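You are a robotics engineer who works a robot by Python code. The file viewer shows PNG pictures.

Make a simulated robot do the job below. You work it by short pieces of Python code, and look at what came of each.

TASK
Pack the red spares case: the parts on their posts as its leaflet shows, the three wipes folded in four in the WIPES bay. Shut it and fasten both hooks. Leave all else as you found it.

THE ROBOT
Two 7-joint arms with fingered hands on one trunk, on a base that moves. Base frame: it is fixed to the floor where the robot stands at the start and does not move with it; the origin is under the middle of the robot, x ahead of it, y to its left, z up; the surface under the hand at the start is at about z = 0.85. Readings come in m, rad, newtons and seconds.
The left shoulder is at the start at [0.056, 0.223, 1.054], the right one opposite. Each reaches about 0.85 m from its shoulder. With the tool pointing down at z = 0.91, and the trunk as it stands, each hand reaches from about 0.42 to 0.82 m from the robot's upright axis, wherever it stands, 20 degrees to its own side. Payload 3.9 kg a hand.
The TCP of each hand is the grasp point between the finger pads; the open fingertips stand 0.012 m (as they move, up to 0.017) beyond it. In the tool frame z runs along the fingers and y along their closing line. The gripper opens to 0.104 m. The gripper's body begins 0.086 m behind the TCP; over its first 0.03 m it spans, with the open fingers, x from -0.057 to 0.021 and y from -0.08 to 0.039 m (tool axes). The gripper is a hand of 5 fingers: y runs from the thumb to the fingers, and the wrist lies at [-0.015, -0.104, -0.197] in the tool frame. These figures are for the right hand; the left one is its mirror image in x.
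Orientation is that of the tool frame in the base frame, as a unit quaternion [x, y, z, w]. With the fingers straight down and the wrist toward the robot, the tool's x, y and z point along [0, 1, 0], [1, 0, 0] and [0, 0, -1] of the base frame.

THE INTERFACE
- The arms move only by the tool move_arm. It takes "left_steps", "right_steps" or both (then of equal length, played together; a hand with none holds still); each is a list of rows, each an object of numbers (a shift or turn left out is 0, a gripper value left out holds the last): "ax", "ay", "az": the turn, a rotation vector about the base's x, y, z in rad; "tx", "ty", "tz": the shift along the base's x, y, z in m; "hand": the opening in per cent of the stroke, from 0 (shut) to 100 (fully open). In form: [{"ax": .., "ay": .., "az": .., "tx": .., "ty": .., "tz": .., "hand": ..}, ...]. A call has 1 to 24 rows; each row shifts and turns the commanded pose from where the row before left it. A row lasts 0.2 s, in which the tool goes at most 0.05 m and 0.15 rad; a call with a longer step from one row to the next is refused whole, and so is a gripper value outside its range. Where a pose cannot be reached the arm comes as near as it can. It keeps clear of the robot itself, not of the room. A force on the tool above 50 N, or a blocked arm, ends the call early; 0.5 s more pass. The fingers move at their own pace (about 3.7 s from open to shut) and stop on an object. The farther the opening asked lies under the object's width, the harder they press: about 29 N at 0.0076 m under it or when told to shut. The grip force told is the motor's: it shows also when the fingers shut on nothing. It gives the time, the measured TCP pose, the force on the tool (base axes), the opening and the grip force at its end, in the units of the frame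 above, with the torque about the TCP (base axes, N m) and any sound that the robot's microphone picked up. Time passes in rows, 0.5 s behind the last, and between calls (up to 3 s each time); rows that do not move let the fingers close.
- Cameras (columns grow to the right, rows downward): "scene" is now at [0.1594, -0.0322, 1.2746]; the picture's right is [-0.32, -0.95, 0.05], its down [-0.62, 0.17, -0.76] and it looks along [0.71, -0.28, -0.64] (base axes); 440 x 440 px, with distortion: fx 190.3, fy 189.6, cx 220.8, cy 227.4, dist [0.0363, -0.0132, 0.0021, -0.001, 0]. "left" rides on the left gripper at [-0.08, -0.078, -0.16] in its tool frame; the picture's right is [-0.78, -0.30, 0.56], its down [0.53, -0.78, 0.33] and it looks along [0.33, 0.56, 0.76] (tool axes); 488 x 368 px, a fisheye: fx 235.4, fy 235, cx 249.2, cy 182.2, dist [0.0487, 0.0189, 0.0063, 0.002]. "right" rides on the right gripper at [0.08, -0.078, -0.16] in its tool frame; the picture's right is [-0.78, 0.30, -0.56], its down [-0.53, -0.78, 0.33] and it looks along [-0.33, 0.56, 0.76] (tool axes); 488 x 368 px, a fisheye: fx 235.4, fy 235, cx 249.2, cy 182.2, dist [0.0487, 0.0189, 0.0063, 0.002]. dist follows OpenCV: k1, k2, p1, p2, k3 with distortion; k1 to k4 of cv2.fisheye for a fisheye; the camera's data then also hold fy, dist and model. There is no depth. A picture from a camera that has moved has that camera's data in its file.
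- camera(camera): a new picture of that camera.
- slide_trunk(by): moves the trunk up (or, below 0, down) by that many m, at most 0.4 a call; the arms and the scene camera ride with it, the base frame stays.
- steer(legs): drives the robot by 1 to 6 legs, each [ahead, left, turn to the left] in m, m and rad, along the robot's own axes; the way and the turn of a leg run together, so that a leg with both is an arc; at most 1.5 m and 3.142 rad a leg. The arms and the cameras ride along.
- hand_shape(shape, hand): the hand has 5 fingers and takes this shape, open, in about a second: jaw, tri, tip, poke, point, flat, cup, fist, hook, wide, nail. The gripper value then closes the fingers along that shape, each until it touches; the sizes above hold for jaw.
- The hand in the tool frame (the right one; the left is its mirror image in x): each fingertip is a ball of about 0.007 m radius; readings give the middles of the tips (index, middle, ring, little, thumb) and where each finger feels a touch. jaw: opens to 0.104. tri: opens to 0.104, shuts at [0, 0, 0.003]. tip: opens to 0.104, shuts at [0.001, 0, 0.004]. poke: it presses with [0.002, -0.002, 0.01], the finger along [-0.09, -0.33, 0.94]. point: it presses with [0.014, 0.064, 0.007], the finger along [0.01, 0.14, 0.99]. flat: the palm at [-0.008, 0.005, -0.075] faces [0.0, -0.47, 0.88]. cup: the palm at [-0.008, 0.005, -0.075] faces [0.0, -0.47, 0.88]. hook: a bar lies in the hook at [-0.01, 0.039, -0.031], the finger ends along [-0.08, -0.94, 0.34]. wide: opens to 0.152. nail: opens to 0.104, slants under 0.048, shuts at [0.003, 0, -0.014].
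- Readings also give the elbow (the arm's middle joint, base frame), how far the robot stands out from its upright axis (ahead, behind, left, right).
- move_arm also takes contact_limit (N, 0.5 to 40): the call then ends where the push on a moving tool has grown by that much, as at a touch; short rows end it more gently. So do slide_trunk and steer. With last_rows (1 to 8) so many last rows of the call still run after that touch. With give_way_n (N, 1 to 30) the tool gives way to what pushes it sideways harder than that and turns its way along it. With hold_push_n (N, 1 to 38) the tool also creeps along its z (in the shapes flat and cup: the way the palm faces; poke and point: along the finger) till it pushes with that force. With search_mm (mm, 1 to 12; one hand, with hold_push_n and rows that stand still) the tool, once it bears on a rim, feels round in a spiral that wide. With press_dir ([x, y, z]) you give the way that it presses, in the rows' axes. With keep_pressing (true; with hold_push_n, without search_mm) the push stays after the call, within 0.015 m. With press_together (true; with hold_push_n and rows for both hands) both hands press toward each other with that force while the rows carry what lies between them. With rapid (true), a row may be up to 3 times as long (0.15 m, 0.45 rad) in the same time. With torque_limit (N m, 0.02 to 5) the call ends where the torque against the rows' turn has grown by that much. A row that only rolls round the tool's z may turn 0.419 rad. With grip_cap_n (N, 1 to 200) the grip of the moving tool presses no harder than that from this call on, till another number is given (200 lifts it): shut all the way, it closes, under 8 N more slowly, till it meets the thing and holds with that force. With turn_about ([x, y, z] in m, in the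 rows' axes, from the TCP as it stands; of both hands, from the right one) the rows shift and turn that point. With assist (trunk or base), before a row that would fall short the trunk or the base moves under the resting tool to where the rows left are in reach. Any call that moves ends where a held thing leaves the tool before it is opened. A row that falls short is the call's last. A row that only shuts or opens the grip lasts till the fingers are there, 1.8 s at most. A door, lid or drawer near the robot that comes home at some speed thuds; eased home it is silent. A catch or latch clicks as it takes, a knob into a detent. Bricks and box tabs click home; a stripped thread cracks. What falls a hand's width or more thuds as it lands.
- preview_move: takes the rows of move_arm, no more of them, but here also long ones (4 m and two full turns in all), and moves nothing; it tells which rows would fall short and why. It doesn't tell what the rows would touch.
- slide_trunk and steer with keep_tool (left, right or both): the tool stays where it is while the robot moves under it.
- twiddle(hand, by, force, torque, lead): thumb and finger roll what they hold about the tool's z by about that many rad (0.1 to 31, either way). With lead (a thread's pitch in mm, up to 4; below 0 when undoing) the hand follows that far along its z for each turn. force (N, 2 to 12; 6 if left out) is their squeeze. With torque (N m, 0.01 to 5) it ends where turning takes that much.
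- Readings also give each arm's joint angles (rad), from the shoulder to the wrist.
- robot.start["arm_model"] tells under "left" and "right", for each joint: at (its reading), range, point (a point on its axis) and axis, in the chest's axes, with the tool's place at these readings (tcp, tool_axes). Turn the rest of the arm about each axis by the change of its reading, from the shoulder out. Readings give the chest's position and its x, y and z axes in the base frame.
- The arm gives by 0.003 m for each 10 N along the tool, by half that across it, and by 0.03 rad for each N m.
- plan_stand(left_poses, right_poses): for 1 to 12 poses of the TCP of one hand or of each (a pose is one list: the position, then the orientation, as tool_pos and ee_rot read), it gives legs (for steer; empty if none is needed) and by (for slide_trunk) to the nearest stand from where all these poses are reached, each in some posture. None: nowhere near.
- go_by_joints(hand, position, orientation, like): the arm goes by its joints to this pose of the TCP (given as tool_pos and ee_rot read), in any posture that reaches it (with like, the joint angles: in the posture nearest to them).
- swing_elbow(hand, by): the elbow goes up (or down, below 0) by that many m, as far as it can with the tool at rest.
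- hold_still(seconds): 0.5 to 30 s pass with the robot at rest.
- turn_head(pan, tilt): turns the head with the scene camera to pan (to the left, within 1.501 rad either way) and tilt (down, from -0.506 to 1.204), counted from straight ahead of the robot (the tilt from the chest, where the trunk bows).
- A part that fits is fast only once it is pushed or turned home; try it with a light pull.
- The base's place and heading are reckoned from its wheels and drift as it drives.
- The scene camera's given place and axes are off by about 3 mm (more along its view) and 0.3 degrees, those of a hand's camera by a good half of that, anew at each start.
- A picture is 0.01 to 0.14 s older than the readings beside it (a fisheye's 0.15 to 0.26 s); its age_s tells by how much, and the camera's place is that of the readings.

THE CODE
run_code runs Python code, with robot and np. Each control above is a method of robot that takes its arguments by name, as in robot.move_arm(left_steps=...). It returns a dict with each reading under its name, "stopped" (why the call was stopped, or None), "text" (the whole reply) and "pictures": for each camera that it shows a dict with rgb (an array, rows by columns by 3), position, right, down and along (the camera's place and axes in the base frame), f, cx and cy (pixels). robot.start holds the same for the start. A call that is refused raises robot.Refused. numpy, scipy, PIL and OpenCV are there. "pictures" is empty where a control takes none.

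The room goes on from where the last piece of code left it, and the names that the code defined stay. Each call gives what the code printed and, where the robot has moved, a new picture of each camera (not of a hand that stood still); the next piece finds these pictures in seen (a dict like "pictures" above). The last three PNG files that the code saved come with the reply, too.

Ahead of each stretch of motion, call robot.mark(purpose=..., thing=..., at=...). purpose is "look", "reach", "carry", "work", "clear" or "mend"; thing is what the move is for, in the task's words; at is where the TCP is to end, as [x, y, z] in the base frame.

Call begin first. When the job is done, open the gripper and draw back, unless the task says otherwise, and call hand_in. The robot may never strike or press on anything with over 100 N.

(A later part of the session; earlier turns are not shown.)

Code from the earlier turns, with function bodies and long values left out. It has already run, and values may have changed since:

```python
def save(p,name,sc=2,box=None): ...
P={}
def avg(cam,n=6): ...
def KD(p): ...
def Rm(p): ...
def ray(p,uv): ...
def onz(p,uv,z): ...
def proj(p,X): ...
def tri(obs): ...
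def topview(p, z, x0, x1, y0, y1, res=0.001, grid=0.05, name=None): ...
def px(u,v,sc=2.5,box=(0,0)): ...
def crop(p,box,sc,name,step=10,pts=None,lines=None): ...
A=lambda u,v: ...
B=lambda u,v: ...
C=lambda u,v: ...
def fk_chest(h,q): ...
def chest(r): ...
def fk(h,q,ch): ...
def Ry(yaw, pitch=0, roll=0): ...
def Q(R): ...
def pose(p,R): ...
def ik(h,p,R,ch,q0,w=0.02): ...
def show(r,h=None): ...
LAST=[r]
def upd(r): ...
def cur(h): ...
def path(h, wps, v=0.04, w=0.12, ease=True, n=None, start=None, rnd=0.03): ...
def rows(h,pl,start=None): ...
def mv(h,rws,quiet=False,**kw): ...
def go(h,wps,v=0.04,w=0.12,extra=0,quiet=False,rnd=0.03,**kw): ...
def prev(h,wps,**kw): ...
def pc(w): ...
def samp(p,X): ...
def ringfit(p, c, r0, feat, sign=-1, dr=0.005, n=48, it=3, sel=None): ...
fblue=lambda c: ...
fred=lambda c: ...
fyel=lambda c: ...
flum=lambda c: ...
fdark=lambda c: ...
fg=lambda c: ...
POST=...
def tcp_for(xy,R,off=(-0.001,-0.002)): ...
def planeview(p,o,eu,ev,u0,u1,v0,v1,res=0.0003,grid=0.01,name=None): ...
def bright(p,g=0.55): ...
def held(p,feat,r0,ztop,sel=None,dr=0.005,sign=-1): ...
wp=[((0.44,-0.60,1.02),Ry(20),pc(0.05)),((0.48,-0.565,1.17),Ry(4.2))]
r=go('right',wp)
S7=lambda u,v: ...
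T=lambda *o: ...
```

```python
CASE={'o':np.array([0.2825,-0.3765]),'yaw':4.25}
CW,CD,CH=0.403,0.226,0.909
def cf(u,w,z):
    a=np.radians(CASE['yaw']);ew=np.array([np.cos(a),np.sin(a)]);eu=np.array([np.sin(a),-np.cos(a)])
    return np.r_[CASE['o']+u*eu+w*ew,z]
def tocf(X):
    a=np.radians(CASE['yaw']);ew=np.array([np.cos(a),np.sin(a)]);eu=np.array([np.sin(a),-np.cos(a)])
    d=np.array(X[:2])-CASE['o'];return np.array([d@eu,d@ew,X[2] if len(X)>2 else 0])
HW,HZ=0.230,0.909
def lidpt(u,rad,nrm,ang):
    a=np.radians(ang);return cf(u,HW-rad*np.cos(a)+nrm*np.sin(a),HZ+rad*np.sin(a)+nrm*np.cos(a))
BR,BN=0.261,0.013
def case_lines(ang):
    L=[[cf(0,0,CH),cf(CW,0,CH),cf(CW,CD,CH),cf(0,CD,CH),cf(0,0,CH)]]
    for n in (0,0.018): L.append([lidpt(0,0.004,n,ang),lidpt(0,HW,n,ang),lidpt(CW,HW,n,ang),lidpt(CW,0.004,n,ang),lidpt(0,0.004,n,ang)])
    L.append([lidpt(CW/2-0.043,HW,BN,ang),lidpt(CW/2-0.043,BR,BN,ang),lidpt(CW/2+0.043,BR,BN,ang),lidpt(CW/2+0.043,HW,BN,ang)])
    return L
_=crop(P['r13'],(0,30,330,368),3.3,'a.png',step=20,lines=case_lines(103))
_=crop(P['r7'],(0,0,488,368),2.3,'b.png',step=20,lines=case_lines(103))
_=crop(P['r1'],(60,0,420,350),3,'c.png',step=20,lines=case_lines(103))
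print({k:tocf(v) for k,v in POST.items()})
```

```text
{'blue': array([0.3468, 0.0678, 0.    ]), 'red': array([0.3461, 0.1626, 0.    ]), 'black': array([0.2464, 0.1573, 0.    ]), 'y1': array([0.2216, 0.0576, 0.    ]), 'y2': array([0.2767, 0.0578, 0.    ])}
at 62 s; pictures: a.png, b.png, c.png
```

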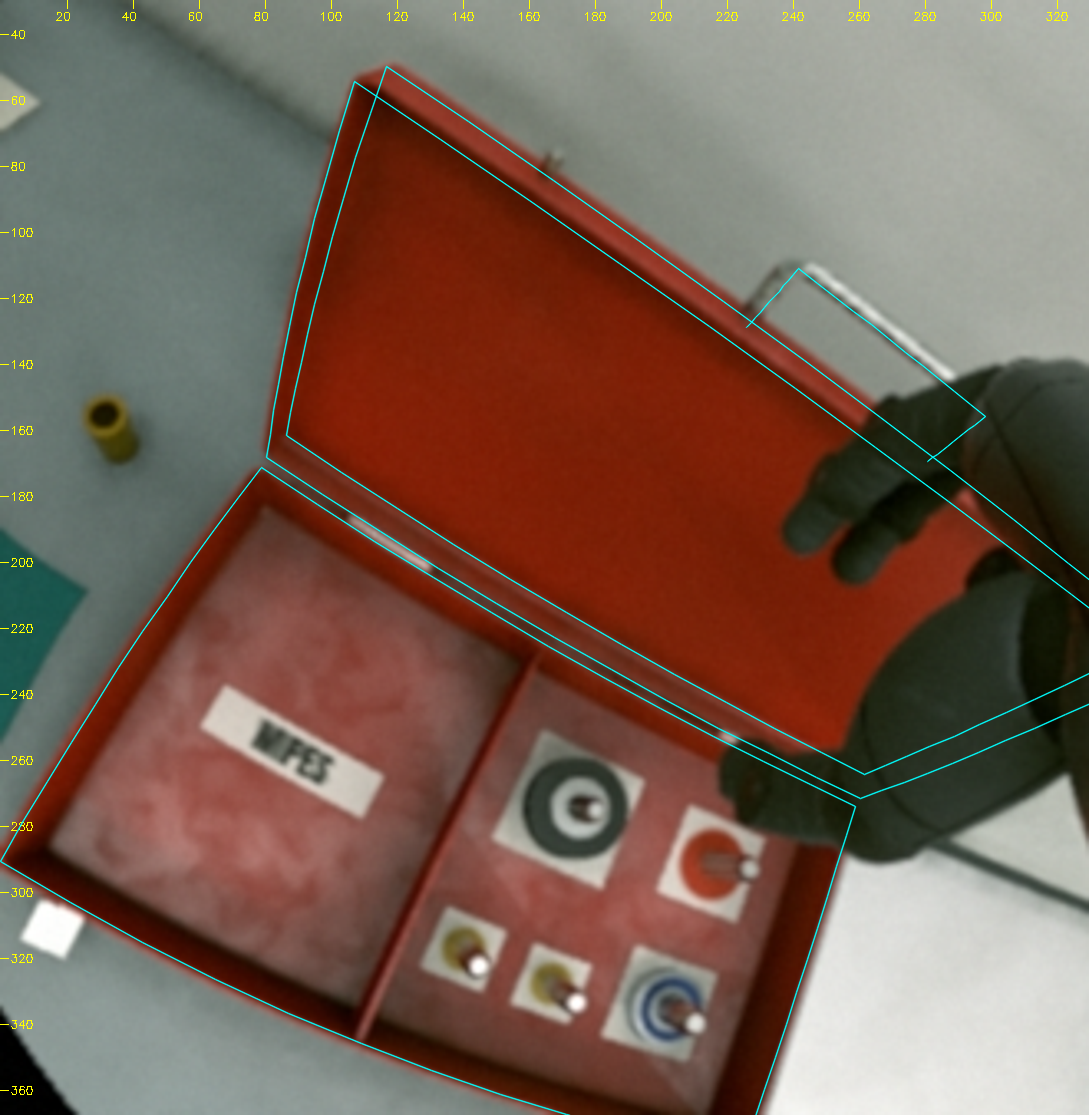

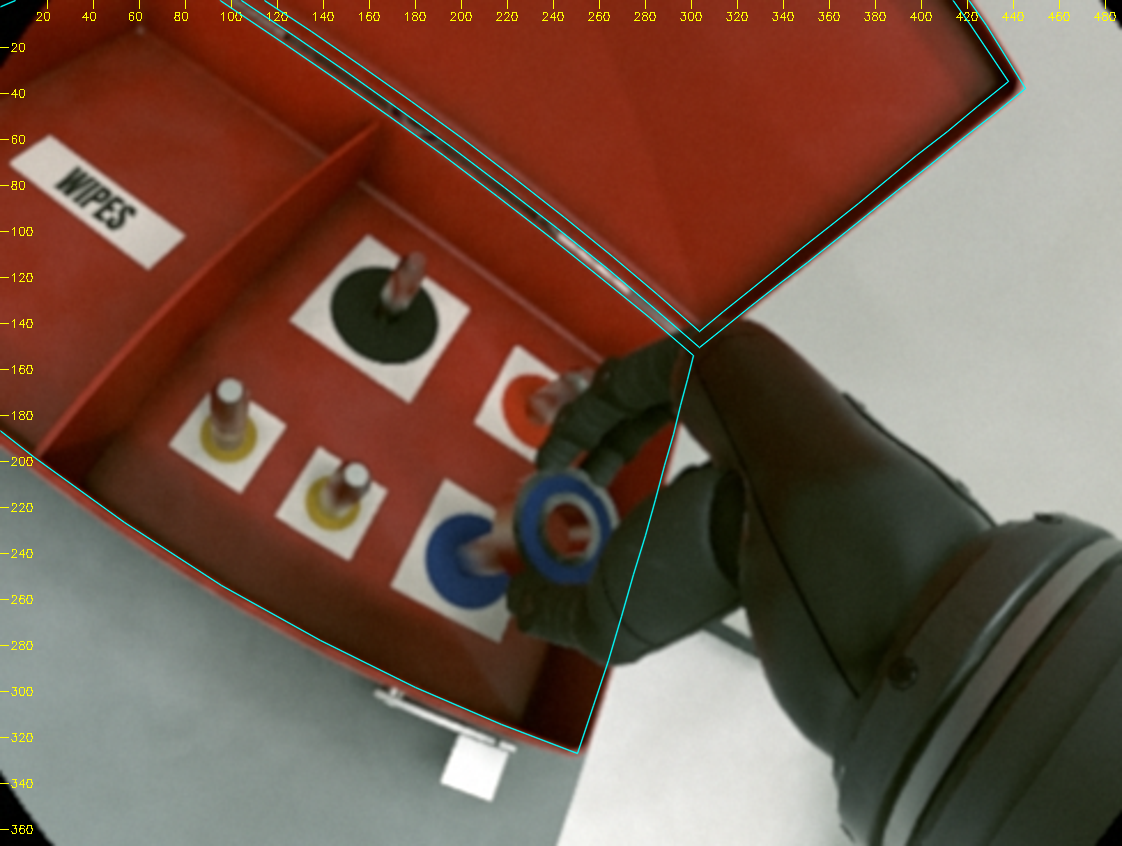

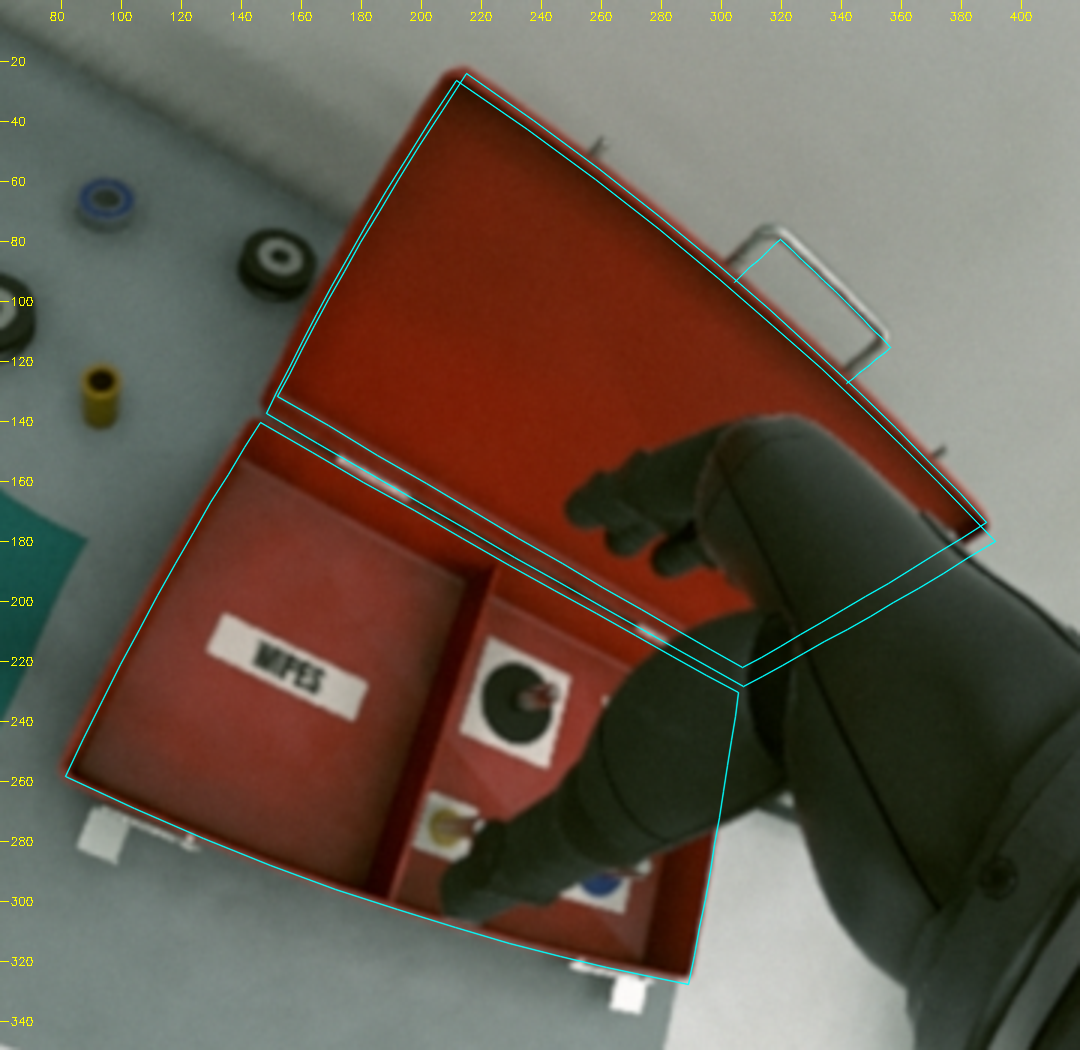

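```python
BR,BN,HZ=0.262,0.014,0.910
def lid_pose(ang,pe=15,re=22,u=CW/2+0.005,bz=-0.008):
    f=np.clip((103-ang)/103,0,1)
    R=Ry(CASE['yaw'],5+(pe-5)*f,5+(re-5)*f)
    return lidpt(u,BR,BN,ang)-R@np.array([0,0,bz]),R
for pe,re in ((15,22),(10,28),(20,30)):
    p0,Rr=lid_pose(103,pe,re)
    pl=[(p0+[-0.04,0,0.05],Rr,None),(p0+[0,0,0.035],Rr,None),(p0,Rr,None)]+[(*lid_pose(a,pe,re),None) for a in np.linspace(103,0,16)[1:]]
    print(pe,re,robot.preview_move(right_steps=rows('right',pl))['text'])
    q,e,er,mar=ik('right',*lid_pose(0,pe,re),chest(LAST[0]),LAST[0]['right_joint angles']);print(q,e,er,lid_pose(0,pe,re)[0])
```

```text
15 22 every row is in reach
right fingertips at the last pose, as now bent (base frame): [[0.298, -0.57, 0.925], [0.301, -0.586, 0.918], [0.254, -0.626, 0.956], [0.253, -0.639, 0.958], [0.237, -0.583, 0.906]]
[ 1.428   2.037  -2.2488  2.3303  1.0651  0.015   0.3805] 3.601273321040162e-05 0.0003430530396606799 [ 0.2676 -0.5817  0.9168]
10 28 every row is in reach
right fingertips at the last pose, as now bent (base frame): [[0.298, -0.57, 0.923], [0.3, -0.584, 0.915], [0.257, -0.629, 0.952], [0.257, -0.642, 0.953], [0.235, -0.582, 0.909]]
[ 0.9251  1.9152 -1.8474  2.2746  0.957   0.1708  0.7014] 5.317831084157942e-05 0.00044423062485777717 [ 0.2668 -0.581   0.917 ]
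20 30 every row is in reach
right fingertips at the last pose, as now bent (base frame): [[0.297, -0.569, 0.929], [0.301, -0.584, 0.921], [0.253, -0.631, 0.949], [0.253, -0.644, 0.949], [0.238, -0.581, 0.904]]
[ 1.1172  1.9156 -2.1123  2.2164  0.9282  0.3824  0.5895] 3.8402338973165546e-05 0.0003509664486798389 [ 0.268  -0.5806  0.9175]
at 62 s; pictures: scene
```

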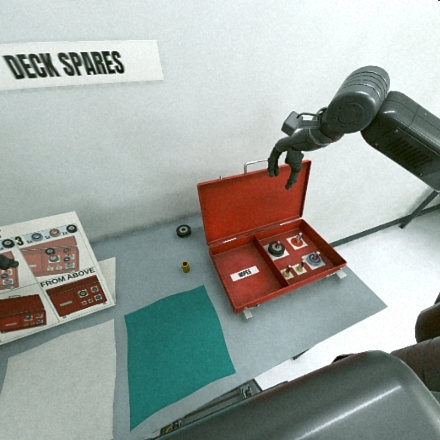

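```python
p0,Rr=lid_pose(103)
r=go('right',[(p0+[-0.06,0,0.048],Rr,pc(0.04)),(p0+[-0.003,0,0.042],Rr),(p0,Rr)],v=0.03,rnd=0.015)
P['r14']=avg('right',3)
_=crop(bright(P['r14'],0.7),(130,100,350,320),5,'a.png',lines=case_lines(103))
print(r['right_fingertips'])
```

```text
{'time': 64.8, 'stopped': None, 'right_tool_pos': [0.6005, -0.5592, 1.1548], 'right_ee_rot': [0.679, 0.732, 0.058, -0.002], 'right_force': [-0.1, -0.1, 0.1], 'right_grip_width': 0.04, 'right_gripper_force': 0.1, 'right_joint angles': [1.531, 0.983, -1.168, 1.581, 1.262, -1.258, 0.525], 'right_elbow': [0.235, -0.737, 1.235]}
  >> right joints allow a turn about the tool's z of: [2.443, -1.745]
[[0.008, 0.0263, 0.0045], [-0.0091, 0.0264, 0.0041], [-0.0245, -0.0072, -0.0549], [-0.037, -0.0082, -0.0621], [0.0006, -0.0279, 0.0035]]
at 65 s; pictures: scene, right, a.png
```

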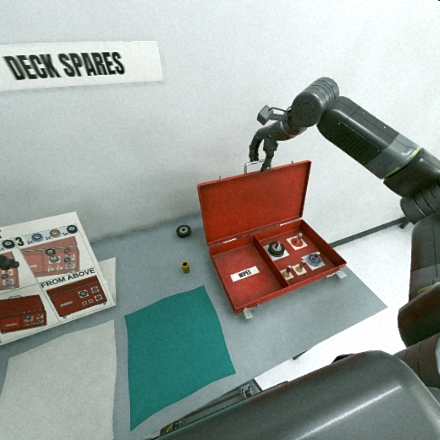

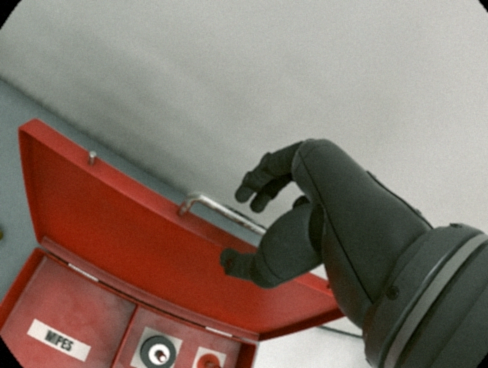

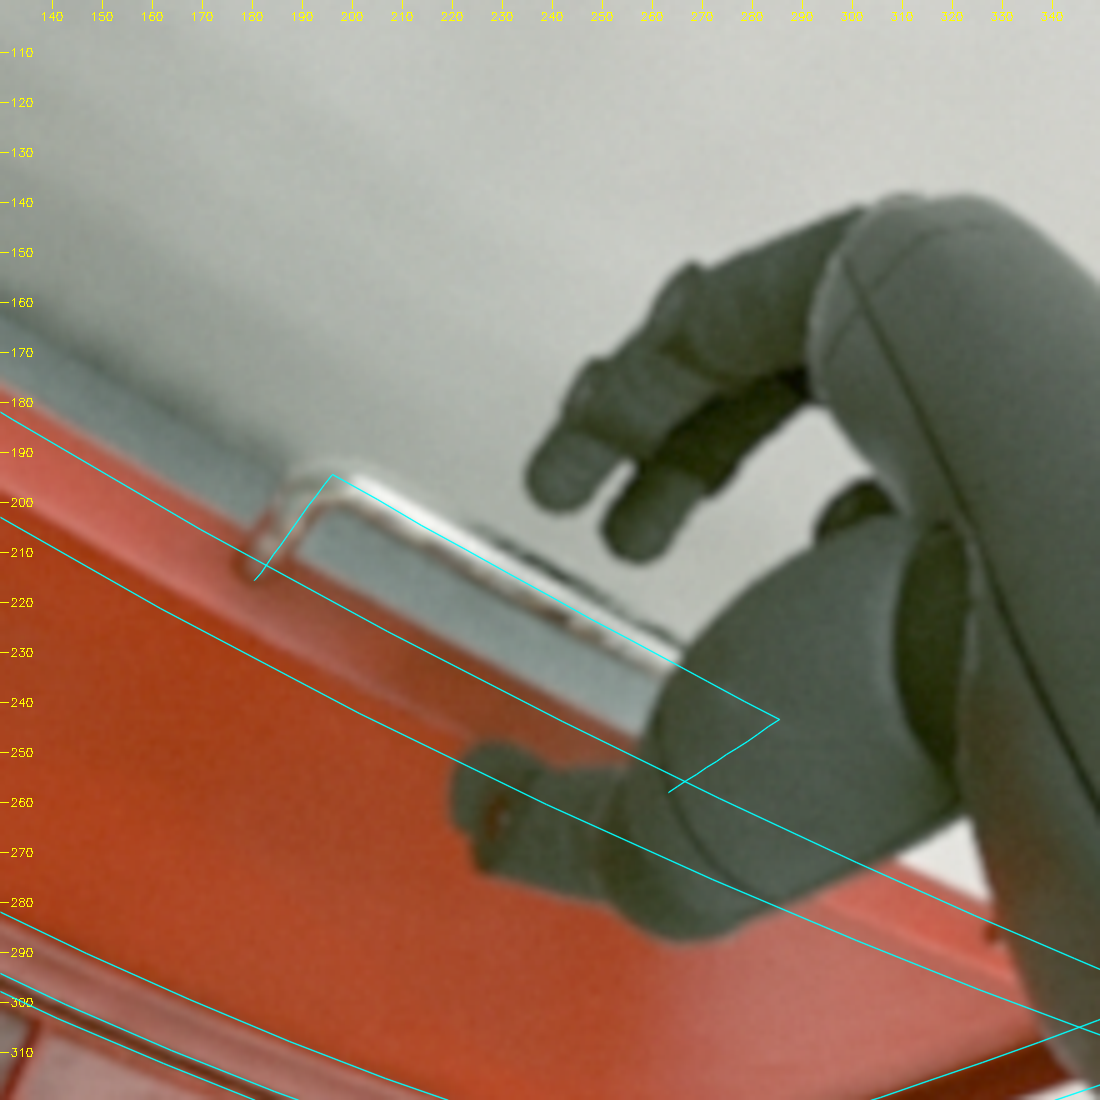

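```python
r=mv('right',[{'hand':0},{'hand':0}],grip_cap_n=12);print(r['right_fingertips'])
P['r15']=avg('right',2);P['s10']=avg('scene',3)
_=crop(bright(P['r15'],0.7),(130,100,350,320),5,'a.png')
```

```text
{'time': 67.7, 'stopped': None, 'right_tool_pos': [0.6008, -0.5589, 1.1533], 'right_ee_rot': [0.68, 0.731, 0.057, -0.003], 'right_force': [0.2, 1.3, -1.8], 'right_grip_width': 0.0, 'right_gripper_force': 12.2, 'right_joint angles': [1.529, 0.983, -1.168, 1.583, 1.26, -1.258, 0.527], 'right_elbow': [0.235, -0.737, 1.234]}
  >> right_touch: [[0.0082, 0.0042, -0.0038], -, -, -, [0.0006, -0.0013, -0.0022]]
  >> right joints allow a turn about the tool's z of: [2.443, -1.745]
[[0.008, 0.0042, 0.0044], [-0.0088, 0.0031, 0.0021], [-0.0254, -0.0067, -0.0638], [-0.0363, -0.007, -0.0686], [-0.0001, -0.0044, 0.0023]]
at 68 s; pictures: scene, right, a.png
```

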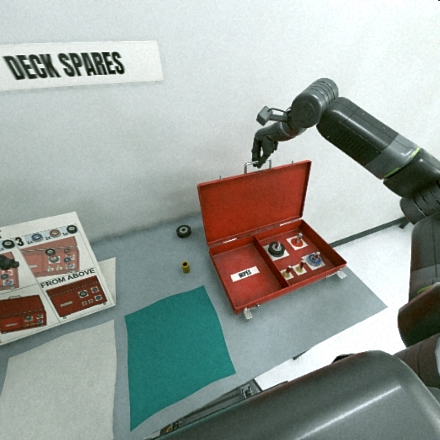

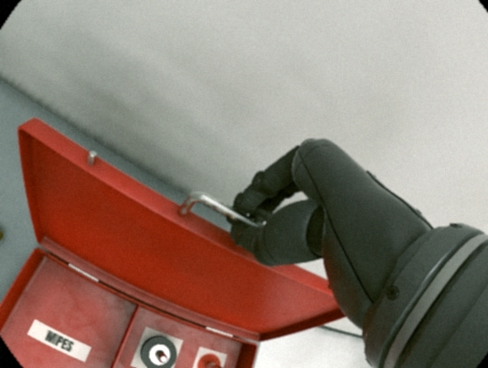

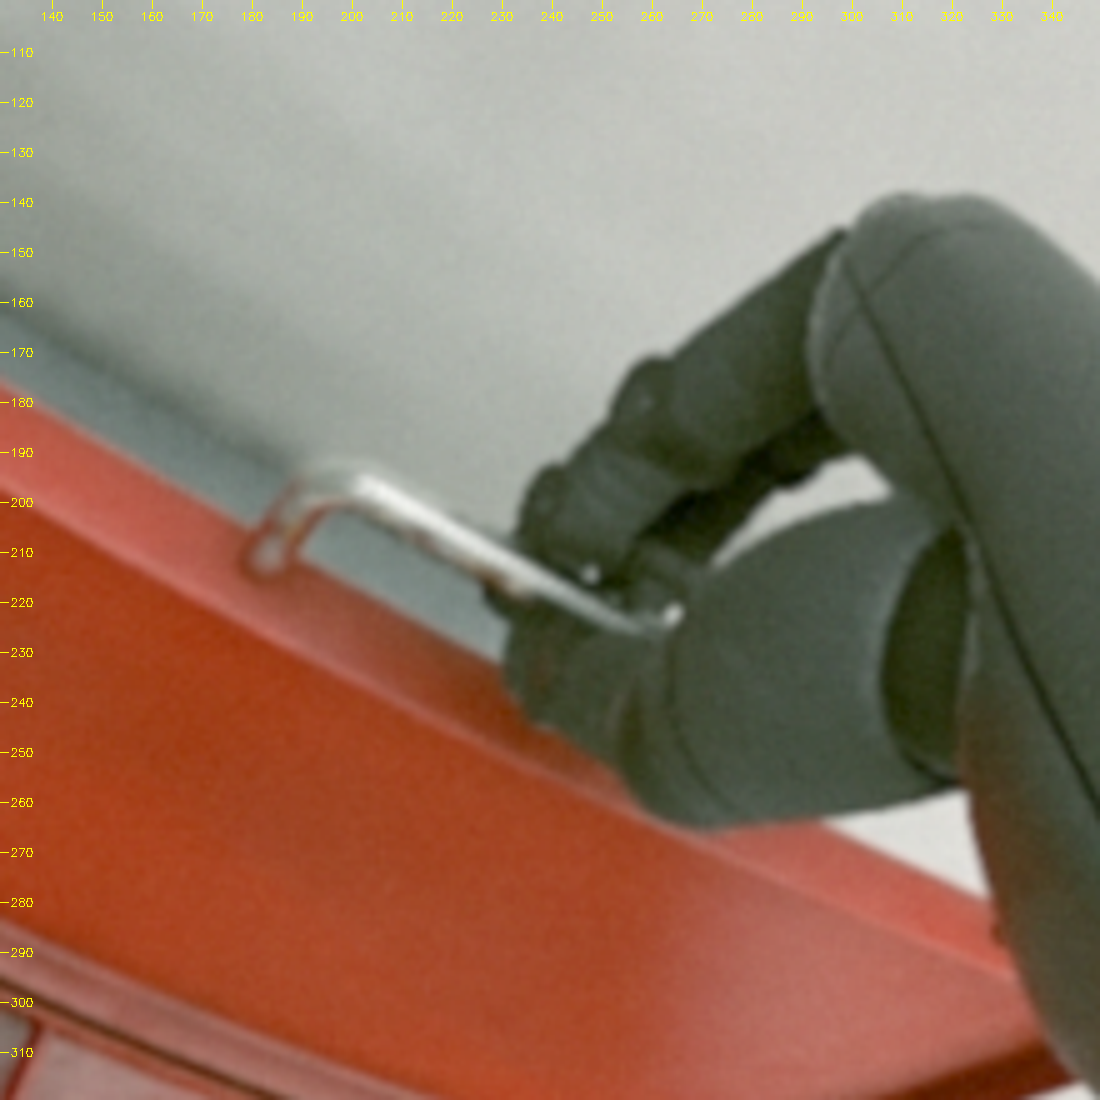

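```python
def lid_pose(ang,pe=20,re=22,u=CW/2+0.005,bt=(0,0.001,-0.0085)):
    f=np.clip((103-ang)/103,0,1)
    R=Ry(CASE['yaw'],5+(pe-5)*f,5+(re-5)*f)
    return lidpt(u,BR,BN,ang)-R@np.array(bt),R
robot.mark(purpose='work',thing='lid',at=list(lid_pose(0)[0]))
angs=[101,97,92,86,80,74,68,62,56,52,50]
r=mv('right',rows('right',[(*lid_pose(a),None) for a in angs]));print(r['right_fingertips'],r['right_torque'])
```

```text
{'time': 70.4, 'stopped': None, 'right_tool_pos': [0.3712, -0.5758, 1.1137], 'right_ee_rot': [0.662, 0.731, 0.164, -0.01], 'right_force': [7.9, -0.1, -11.8], 'right_grip_width': 0.0, 'right_gripper_force': 12.0, 'right_joint angles': [1.374, 1.861, -1.234, 2.421, 1.429, -0.752, 0.665], 'right_elbow': [-0.036, -0.792, 1.257]}
  >> right_touch: [[0.0117, 0.0047, -0.0012], [-0.007, 0.0021, -0.0014], -, -, [-0.0004, -0.002, -0.0023]]
  >> right joints allow a turn about the tool's z of: [0.349, -3.665]
[[0.0098, 0.007, 0.005], [-0.0088, 0.0031, 0.0021], [-0.0246, -0.0052, -0.0643], [-0.0374, -0.0063, -0.0699], [0.0002, -0.005, 0.0024]] [0.03, 0.07, -0.03]
at 70 s; pictures: scene, right
```

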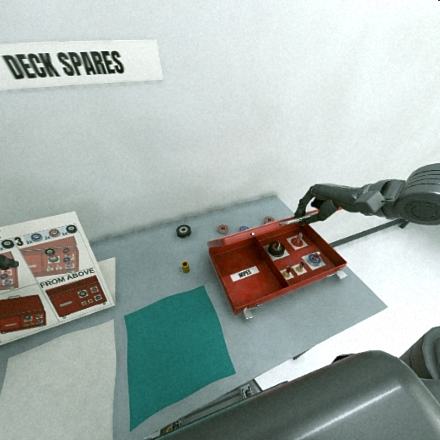

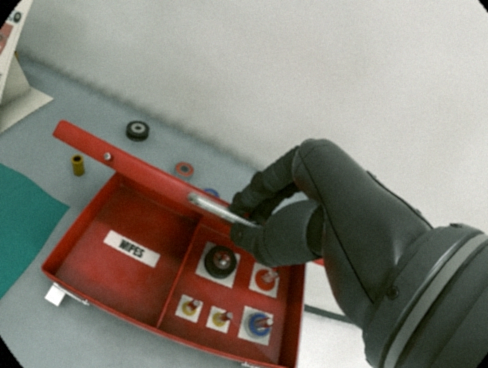

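```python
P['s11']=avg('scene',3);P['r16']=seen['right']
print('cmd',lid_pose(50)[0],'meas',cur('right')[0])
HW=0.2345;BR=0.2610;BN=0.0095
print('new open',lidpt(CW/2,BR,BN,103),'new at 50',lid_pose(50)[0])
angs=[48,44,39,34,29,25,22]
r=mv('right',rows('right',[(*lid_pose(a),None) for a in angs])+[{'tx':0}]*2);print(r['right_fingertips'],r['right_torque'])
```

```text
cmd [ 0.3706 -0.575   1.1114] meas [ 0.3712 -0.5758  1.1137]
new open [ 0.5991 -0.555   1.1622] new at 50 [ 0.3723 -0.5749  1.1078]
{'time': 72.2, 'stopped': None, 'right_tool_pos': [0.2922, -0.5808, 1.0091], 'right_ee_rot': [0.646, 0.732, 0.214, -0.016], 'right_force': [2.4, -1.4, -3.4], 'right_grip_width': 0.0, 'right_gripper_force': 12.1, 'right_joint angles': [1.309, 2.136, -1.803, 2.506, 1.187, -0.197, 0.466], 'right_elbow': [-0.117, -0.759, 1.273]}
  >> right_touch: [[0.0103, 0.0031, -0.0027], -, -, -, [0.0005, -0.0039, -0.0037]]
  >> right joints allow a turn about the tool's z of: [0.0, 0.0]
[[0.0099, 0.0054, 0.0033], [-0.0088, 0.0013, 0.0027], [-0.0253, -0.0039, -0.0649], [-0.0374, -0.0063, -0.0699], [-0.0009, -0.0061, 0.0025]] [0.05, 0.03, -0.04]
at 72 s; pictures: scene, right
```

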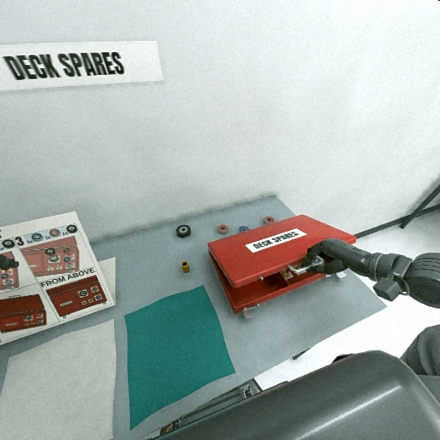

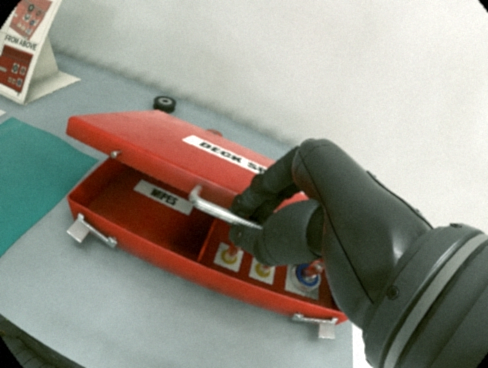

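```python
BR=0.2602
angs=[19,15,11,7.5,5,3,1.8,0.9,0.2]
rw=rows('right',[(*lid_pose(a),None) for a in angs])
print(robot.preview_move(right_steps=rw)['text'])
r=mv('right',rw+[{'tx':0}]*2);print(r['right_fingertips'],r['right_torque'],lid_pose(0.2)[0])
```

```text
every row is in reach
right fingertips at the last pose, as now bent (base frame): [[0.28, -0.569, 0.912], [0.28, -0.587, 0.907], [0.258, -0.628, 0.958], [0.258, -0.641, 0.957], [0.271, -0.579, 0.906]]
{'time': 74.6, 'stopped': None, 'right_tool_pos': [0.272, -0.5808, 0.9133], 'right_ee_rot': [0.633, 0.732, 0.251, -0.023], 'right_force': [-4.2, -2.3, -2.3], 'right_grip_width': 0.0, 'right_gripper_force': 11.8, 'right_joint angles': [1.564, 2.066, -2.393, 2.309, 0.963, 0.068, 0.389], 'right_elbow': [-0.107, -0.766, 1.223]}
  >> right_touch: [[0.008, 0.0014, -0.0032], [-0.0107, 0.0296, -0.0124], -, -, [0.0003, -0.0038, -0.0046]]
  >> right joints allow a turn about the tool's z of: [0.524, -4.189]
[[0.0074, 0.0029, 0.0043], [-0.0085, 0.0001, 0.0008], [-0.0253, -0.0039, -0.0649], [-0.0374, -0.0063, -0.0699], [-0.0003, -0.0072, 0.0029]] [0.02, -0.22, -0.09] [ 0.2737 -0.581   0.9127]
at 75 s; pictures: scene, right
```

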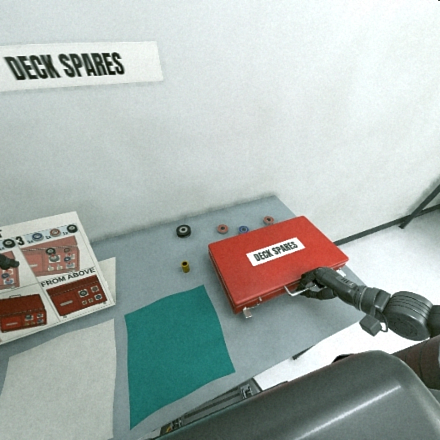

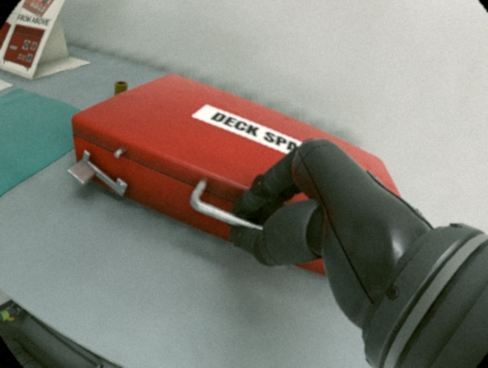

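```python
P['r17']=avg('right',3);P['s12']=avg('scene',4)
def release_rows(R):
    ty,tz=R[:,1],R[:,2];out=[]
    for dy,dz in ((0.003,0),(0.0025,0.001),(0.0015,0.003),(0.001,0.004),(0,0.006),(0,0.012)):
        d=-ty*dy-tz*dz;out.append(dict(tx=float(d[0]),ty=float(d[1]),tz=float(d[2]),hand=pc(0.032)))
    return out
robot.mark(purpose='clear',thing='lid handle',at=[0.26,-0.59,0.95])
r=mv('right',release_rows(cur('right')[1])+[{'tz':0.02,'tx':0.005}])
for nm,c0,f in (('red1',(0.628,-0.448),fred),('blue2',onz(P['s12'],(244,229),0.866)[:2],fblue),('red2',onz(P['s12'],(268,220),0.866)[:2],fred)):
    print(nm,c0,ringfit(P['s12'],(*c0,0.866),0.0195,f,dr=0.008))
topview(P['s12'],0.865,0.42,0.8,-0.85,-0.05,res=0.0007,name='a.png');
_=crop(P['r17'],(50,120,240,240),6,'b.png')
```

```text
{'time': 77.3, 'stopped': None, 'right_tool_pos': [0.266, -0.5911, 0.9503], 'right_ee_rot': [0.633, 0.732, 0.251, -0.023], 'right_force': [0.2, -0.1, -0.3], 'right_grip_width': 0.032, 'right_gripper_force': 0.1, 'right_joint angles': [1.225, 2.087, -2.063, 2.367, 0.932, 0.15, 0.529], 'right_elbow': [-0.104, -0.765, 1.277]}
  >> right joints allow a turn about the tool's z of: [0.349, -4.014]
red1 (0.628, -0.448) (array([ 0.6257, -0.4504,  0.866 ]), np.float64(0.021626824642166552), np.float64(0.001353239731129427))
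blue2 [ 0.5935 -0.5362] (array([ 0.5961, -0.5349,  0.866 ]), np.float64(0.022509435411793562), np.float64(0.0010655000796350716))
red2 [ 0.6126 -0.6581] (array([ 0.6178, -0.6633,  0.866 ]), np.float64(0.021277171923318763), np.float64(0.0007354157628438971))
at 77 s; pictures: scene, right, a.png, b.png
```

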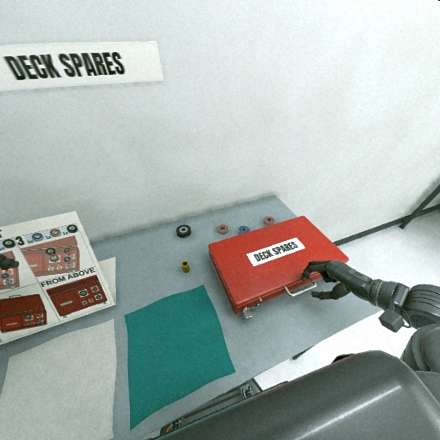

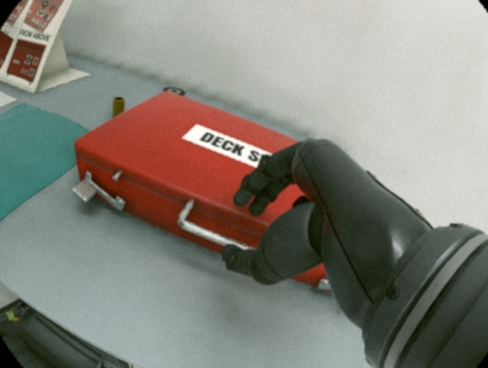

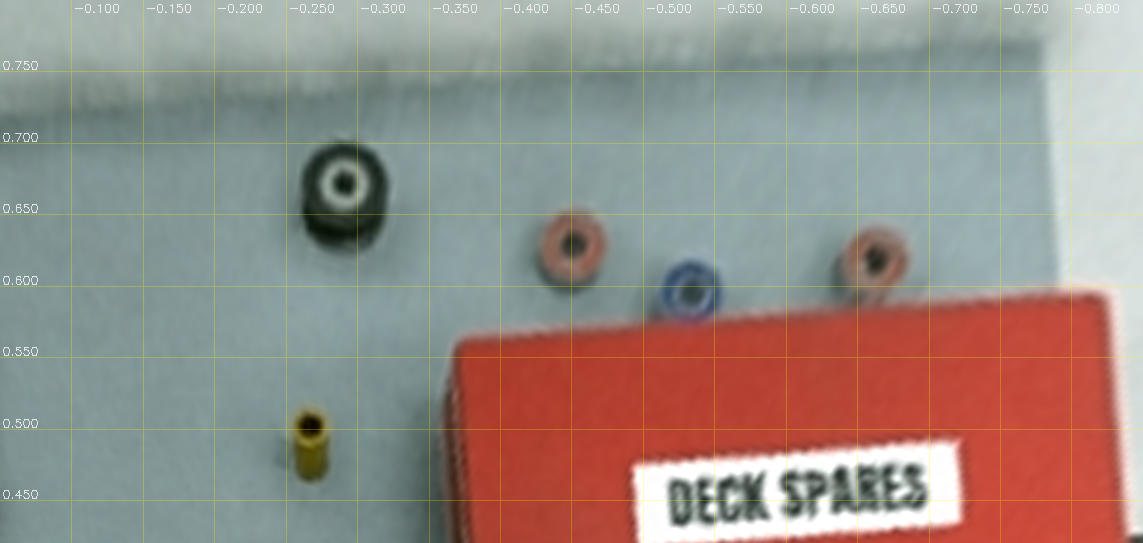

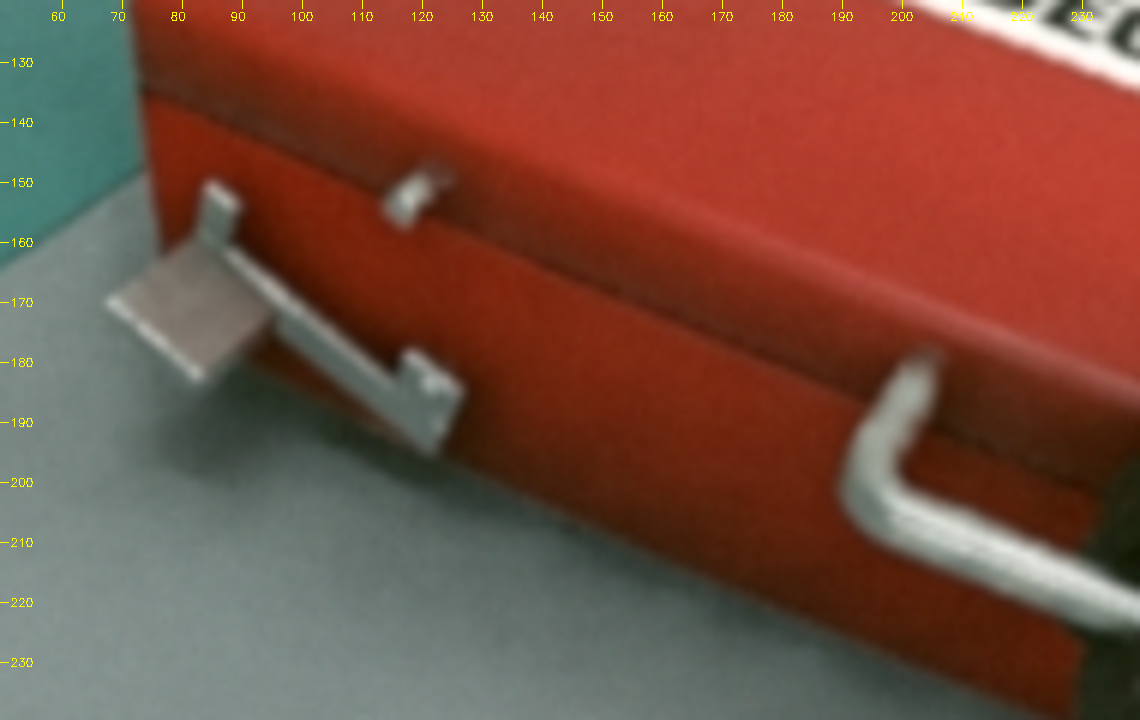

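```python
robot.mark(purpose='reach',thing='red bearing',at=[0.615,-0.662,0.863])
wp=[((0.30,-0.61,1.0),Ry(6,10,12),pc(0.068)),((0.58,-0.658,0.985),Ry(12)),((0.613,-0.662,0.94),Ry(12))]
prev('right',wp)
r=go('right',wp)
P['r18']=avg('right',3)
for nm,c0,f in (('red1',(0.623,-0.449),fred),('blue2',(0.593,-0.534),fblue),('red2',(0.615,-0.662),fred)):
    print(nm,ringfit(P['r18'],(*c0,0.866),0.0195,f,dr=0.006))
topview(P['r18'],0.866,0.52,0.70,-0.72,-0.40,res=0.0003,grid=0.02,name='a.png');
```

```text
13 every row is in reach
right fingertips at the last pose, as now bent (base frame): [[0.634, -0.648, 0.937], [0.638, -0.665, 0.937], [0.611, -0.687, 0.996], [0.612, -0.699, 1.003], [0.589, -0.666, 0.938]]
{'time': 81.0, 'stopped': None, 'right_tool_pos': [0.6132, -0.661, 0.9407], 'right_ee_rot': [0.631, 0.776, -0.001, -0.002], 'right_force': [0.1, -0.1, -0.2], 'right_grip_width': 0.0688, 'right_gripper_force': 0.1, 'right_joint angles': [1.115, 0.995, -1.138, 1.257, 1.328, -0.888, -0.002], 'right_elbow': [0.215, -0.739, 1.157]}
  >> right joints allow a turn about the tool's z of: [2.269, -0.873]
red1 (array([ 0.6235, -0.4519,  0.866 ]), np.float64(0.019649395191077855), np.float64(0.00018753446692844865))
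blue2 (array([ 0.59  , -0.5343,  0.866 ]), np.float64(0.01944198121558956), np.float64(0.00013225655574463334))
red2 (array([ 0.612 , -0.6625,  0.866 ]), np.float64(0.019676767244228312), np.float64(0.00011470276553799015))
at 81 s; pictures: scene, right, a.png
```

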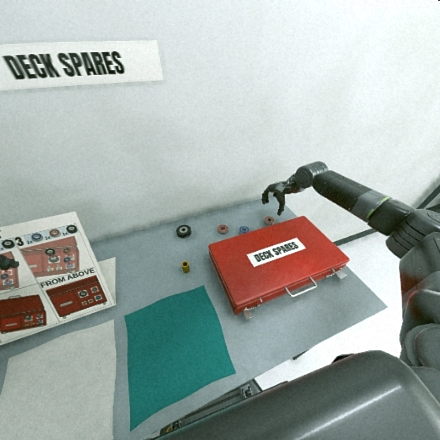

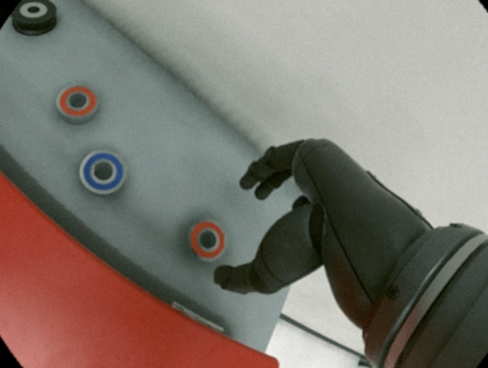

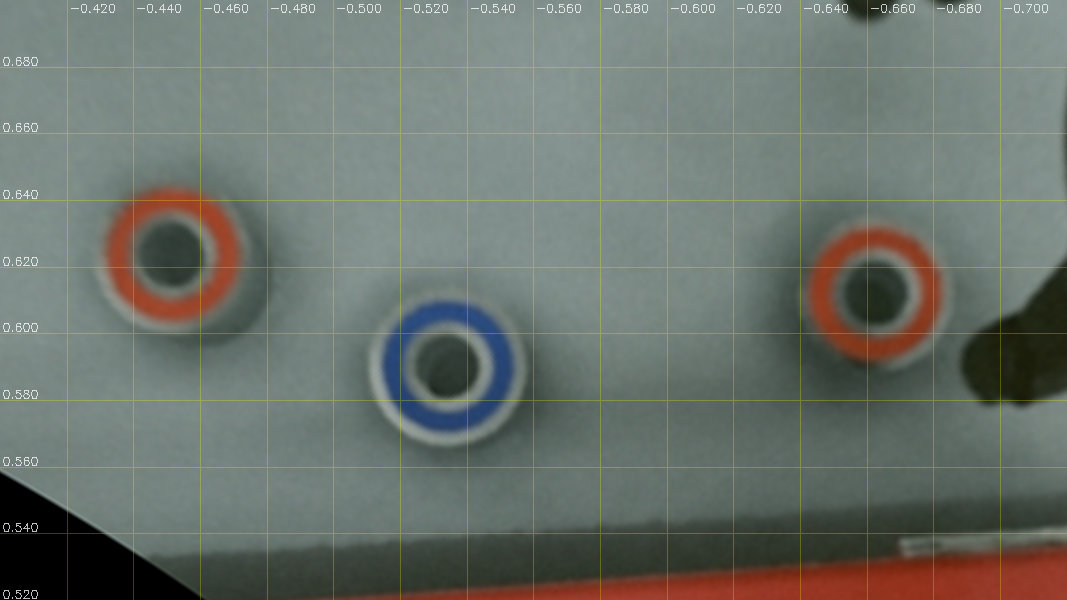

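```python
def grasp(xy,R,z,pre,cap=15,above=0.03,approach=[]):
    b=tcp_for(xy,R)
    r=go('right',approach+[((*b,z+above),R),((*b,z),None)],v=0.035,quiet=True,rnd=0.015)
    if r['stopped']: show(r,'right');raise Exception('stopped')
    r=mv('right',[{'hand':pc(pre)},{'hand':0},{'hand':0},{'hand':0}],grip_cap_n=cap,quiet=True)
    print('grasp',r['right_tool_pos'],r['right_force'],r['right_grip_width'],r['right_gripper_force'],r.get('right_touch'),r['stopped'])
    return r
def touches(r): 
    l=[x for x in r['text'].split('\n') if x.startswith('right_touch')]
    return l[0].count('[')-1 if l else 0
ZB=0.8632
def setdown(xy,R,via,z=ZB):
    b=tcp_for(xy,R)
    r=go('right',via+[((*b,z+0.03),R),((*b,z+0.0008),None)],v=0.04,quiet=True,rnd=0.02)
    print('set',r['right_tool_pos'],r['right_force'],r['right_grip_width'],r['stopped'])
    if r['stopped']: raise Exception('stopped')
    return r
r=grasp((0.6122,-0.6625),Ry(12),ZB,0.055)
assert touches(r)>=3 and 0.03<r['right_grip_width']<0.045
SA,SB,SC=(0.63,-0.175),(0.555,-0.215),(0.485,-0.16)
robot.mark(purpose='carry',thing='red bearing',at=[*SA,ZB])
r=setdown(SA,Ry(12),[((0.617,-0.66,0.925),None),((0.628,-0.25,0.93),None)])
robot.mark(purpose='clear',thing='red bearing',at=[*SA,0.92])
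r=mv('right',[{'hand':pc(0.066)},{'tz':0.01},{'tz':0.03}],quiet=True)
robot.mark(purpose='reach',thing='blue bearing',at=[0.59,-0.534,ZB])
r=go('right',[((0.625,-0.23,0.94),None),((0.595,-0.50,0.945),Ry(27)),((0.592,-0.533,0.915),Ry(30))])
```

```text
grasp [0.6133, -0.6616, 0.8631] [0.3, -0.4, -0.1] 0.0371 13.7 [[0.0073, 0.0193, 0.0036], [-0.0072, 0.0205, 0.0039], None, None, [0.0002, -0.0223, 0.0025]] None
set [0.6319, -0.1729, 0.8642] [0.5, 0.1, 0.1] 0.0353 None
{'time': 94.8, 'stopped': None, 'right_tool_pos': [0.5912, -0.5326, 0.9151], 'right_ee_rot': [0.499, 0.866, 0.002, 0.001], 'right_force': [0.2, -0.3, -0.2], 'right_grip_width': 0.0666, 'right_gripper_force': 0.1, 'right_joint angles': [1.178, 0.925, -1.347, 1.449, 1.367, -0.794, -0.033], 'right_elbow': [0.235, -0.725, 1.156]}
  >> right joints allow a turn about the tool's z of: [2.793, -1.396]
at 95 s; pictures: scene, right
```

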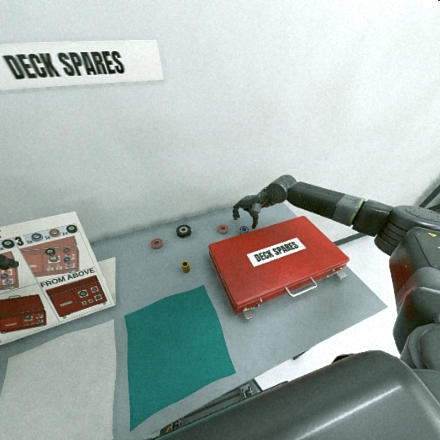

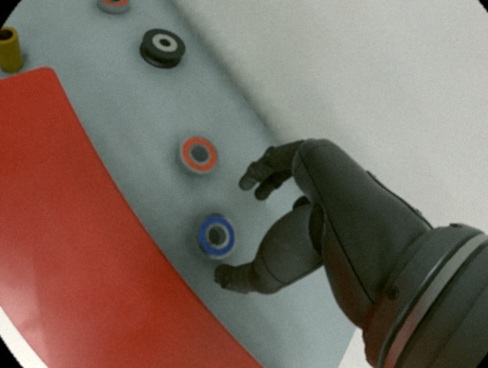

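```python
c,rr,e=ringfit(seen['right'],(0.59,-0.5343,0.866),0.0195,fblue,dr=0.005);print(c)
r=grasp(c[:2],Ry(30),ZB,0.055,above=0.025)
assert touches(r)>=3 and 0.03<r['right_grip_width']<0.045
robot.mark(purpose='carry',thing='blue bearing',at=[*SB,ZB])
r=setdown(SB,Ry(12),[((0.597,-0.533,0.93),None),((0.595,-0.36,0.94),Ry(18)),((0.56,-0.24,0.93),Ry(12))])
robot.mark(purpose='clear',thing='blue bearing',at=[*SB,0.92])
r=mv('right',[{'hand':pc(0.066)},{'tz':0.01},{'tz':0.03}],quiet=True)
robot.mark(purpose='reach',thing='red bearing',at=[0.6235,-0.452,ZB])
r=grasp((0.623,-0.452),Ry(12),ZB,0.055,approach=[((0.565,-0.235,0.94),None),((0.62,-0.43,0.93),None)])
assert touches(r)>=3 and 0.03<r['right_grip_width']<0.045
robot.mark(purpose='carry',thing='red bearing',at=[*SC,ZB])
r=setdown(SC,Ry(12),[((0.623,-0.45,0.93),None),((0.60,-0.33,0.945),None),((0.50,-0.18,0.935),None)])
robot.mark(purpose='clear',thing='red bearing',at=[*SC,0.92])
r=mv('right',[{'hand':pc(0.066)},{'tz':0.01},{'tz':0.03}])
```

```text
[ 0.59   -0.5329  0.866 ]
grasp [0.5916, -0.5314, 0.863] [0.3, -0.1, -0.2] 0.0374 10.2 [[0.0079, 0.0177, 0.0041], [-0.0086, 0.0216, 0.0035], None, None, [-0.0015, -0.0222, 0.0037]] None
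set [0.5567, -0.2139, 0.8645] [0.0, -0.4, -1.1] 0.0371 None
grasp [0.6251, -0.4515, 0.8631] [0.4, -0.4, -0.1] 0.0382 15.3 [[0.0069, 0.0218, 0.0043], [-0.0076, 0.0219, 0.0039], None, None, [0.0002, -0.0231, 0.0029]] None
set [0.4867, -0.1586, 0.8641] [0.2, -0.3, -1.1] 0.0378 None
{'time': 114.1, 'stopped': None, 'right_tool_pos': [0.4861, -0.158, 0.9043], 'right_ee_rot': [0.63, 0.777, 0.0, -0.001], 'right_force': [0.2, -0.2, -0.3], 'right_grip_width': 0.067, 'right_gripper_force': 0.1, 'right_joint angles': [1.154, 0.122, -1.506, 1.623, 0.534, -1.408, 1.307], 'right_elbow': [0.339, -0.496, 1.102]}
  >> right joints allow a turn about the tool's z of: [1.571, -2.443]
at 114 s; pictures: scene, right
```

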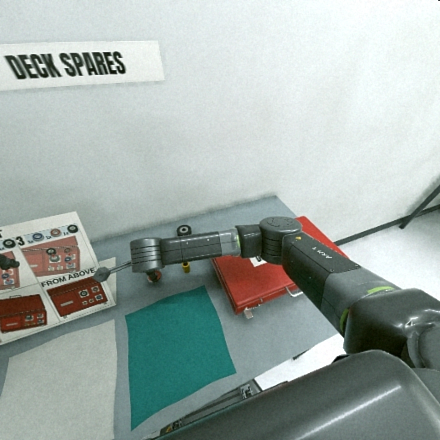

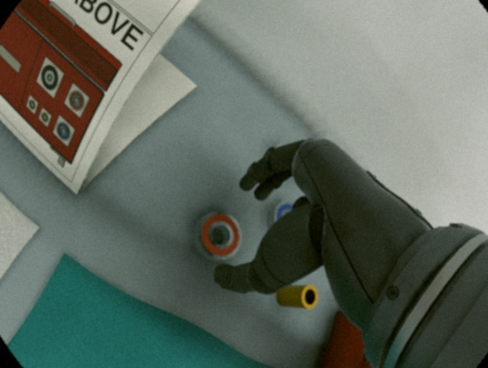

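```python
def segdist(a,b,pts):
    d=b-a;t=np.clip((pts-a)@d/(d@d),0,1);return np.linalg.norm(pts-(a+t[:,None]*d),axis=1).min()
lidpts=np.array([lidpt(u,rad,n,103) for u in np.linspace(0,0.15,16) for rad in np.linspace(0,0.232,24) for n in (0,0.022)])
def armclear(p,R,q0,pts=lidpts,h='right',ch=None):
    ch=ch or chest(LAST[0])
    q,e,er,mar=ik(h,np.array(p),R,ch,q0);pp,RR,J=fk(h,q,ch);m=1 if h=='right' else -1
    return q,round(e,4),J[3],{'fore':round(segdist(J[4],J[5],pts),3),'wrist':round(segdist(J[5],pp+RR@[-0.015*m,-0.02,-0.086],pts),3),'knuck':round(segdist(pp+RR@[-0.05*m,0.02,-0.06],pp+RR@[-0.04*m,-0.02,-0.086],pts),3)}
for yaw in (-15,-25,-35,-45):
    for z in (0.8645,0.92):
        print(yaw,z,armclear((0.662,-0.287,z),Ry(yaw),[1.2,0.0,-1.5,0.96,0.75,-0.93,0.84]))
print(armclear((0.63,-0.175,0.863),Ry(12),[1.2,0.0,-1.5,0.96,0.75,-0.93,0.84]))
print(armclear((0.555,-0.215,0.863),Ry(12),[1.2,0.0,-1.5,0.96,0.75,-0.93,0.84]))
```

```text
-15 0.8645 (array([ 1.2047,  0.0975, -1.4658,  0.9417,  0.6055, -1.1596,  1.2904]), np.float64(0.0), array([ 0.3456, -0.4837,  1.1187]), {'fore': np.float64(0.051), 'wrist': np.float64(0.076), 'knuck': np.float64(0.09)})
-15 0.92 (array([ 1.2832,  0.1377, -1.4349,  1.0492,  0.6593, -1.2679,  1.2714]), np.float64(0.0), array([ 0.3532, -0.4969,  1.1439]), {'fore': np.float64(0.056), 'wrist': np.float64(0.073), 'knuck': np.float64(0.078)})
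-25 0.8645 (array([ 1.2122,  0.0327, -1.47  ,  0.8612,  0.5875, -1.2482,  1.4312]), np.float64(0.0), array([ 0.3467, -0.4625,  1.1208]), {'fore': np.float64(0.062), 'wrist': np.float64(0.089), 'knuck': np.float64(0.087)})
-25 0.92 (array([ 1.2893,  0.0762, -1.4366,  0.9765,  0.6347, -1.3601,  1.4119]), np.float64(0.0), array([ 0.3549, -0.4768,  1.1455]), {'fore': np.float64(0.065), 'wrist': np.float64(0.084), 'knuck': np.float64(0.076)})
-35 0.8645 (array([ 1.2239, -0.0458, -1.4766,  0.7431,  0.5923, -1.3194,  1.5523]), np.float64(0.0), array([ 0.3467, -0.4367,  1.1247]), {'fore': np.float64(0.072), 'wrist': np.float64(0.1), 'knuck': np.float64(0.087)})
-35 0.92 (array([ 1.2994,  0.0048, -1.4395,  0.8733,  0.6292, -1.4385,  1.536 ]), np.float64(0.0), array([ 0.3555, -0.4533,  1.1486]), {'fore': np.float64(0.074), 'wrist': np.float64(0.094), 'knuck': np.float64(0.077)})
-45 0.8645 (array([ 1.2405, -0.1476, -1.4873,  0.566 ,  0.6194, -1.3624,  1.649 ]), np.float64(0.0), array([ 0.3438, -0.4037,  1.1312]), {'fore': np.float64(0.085), 'wrist': np.float64(0.11), 'knuck': np.float64(0.089)})
-45 0.92 (array([ 1.3139, -0.0803, -1.4447,  0.7306,  0.6411, -1.497 ,  1.643 ]), np.float64(0.0), array([ 0.3544, -0.4255,  1.1537]), {'fore': np.float64(0.083), 'wrist': np.float64(0.102), 'knuck': np.float64(0.078)})
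(array([ 1.1993, -0.0258, -1.4972,  0.9247,  0.7003, -0.9679,  0.9489]), np.float64(0.0), array([ 0.3442, -0.4432,  1.1166]), {'fore': np.float64(0.102), 'wrist': np.float64(0.146), 'knuck': np.float64(0.155)})
(array([ 1.1341,  0.225 , -1.5081,  1.4338,  0.5626, -1.1538,  1.1524]), np.float64(0.0), array([ 0.332 , -0.5252,  1.0986]), {'fore': np.float64(0.125), 'wrist': np.float64(0.12), 'knuck': np.float64(0.098)})
at 114 s; pictures: none, as the robot has not moved
```

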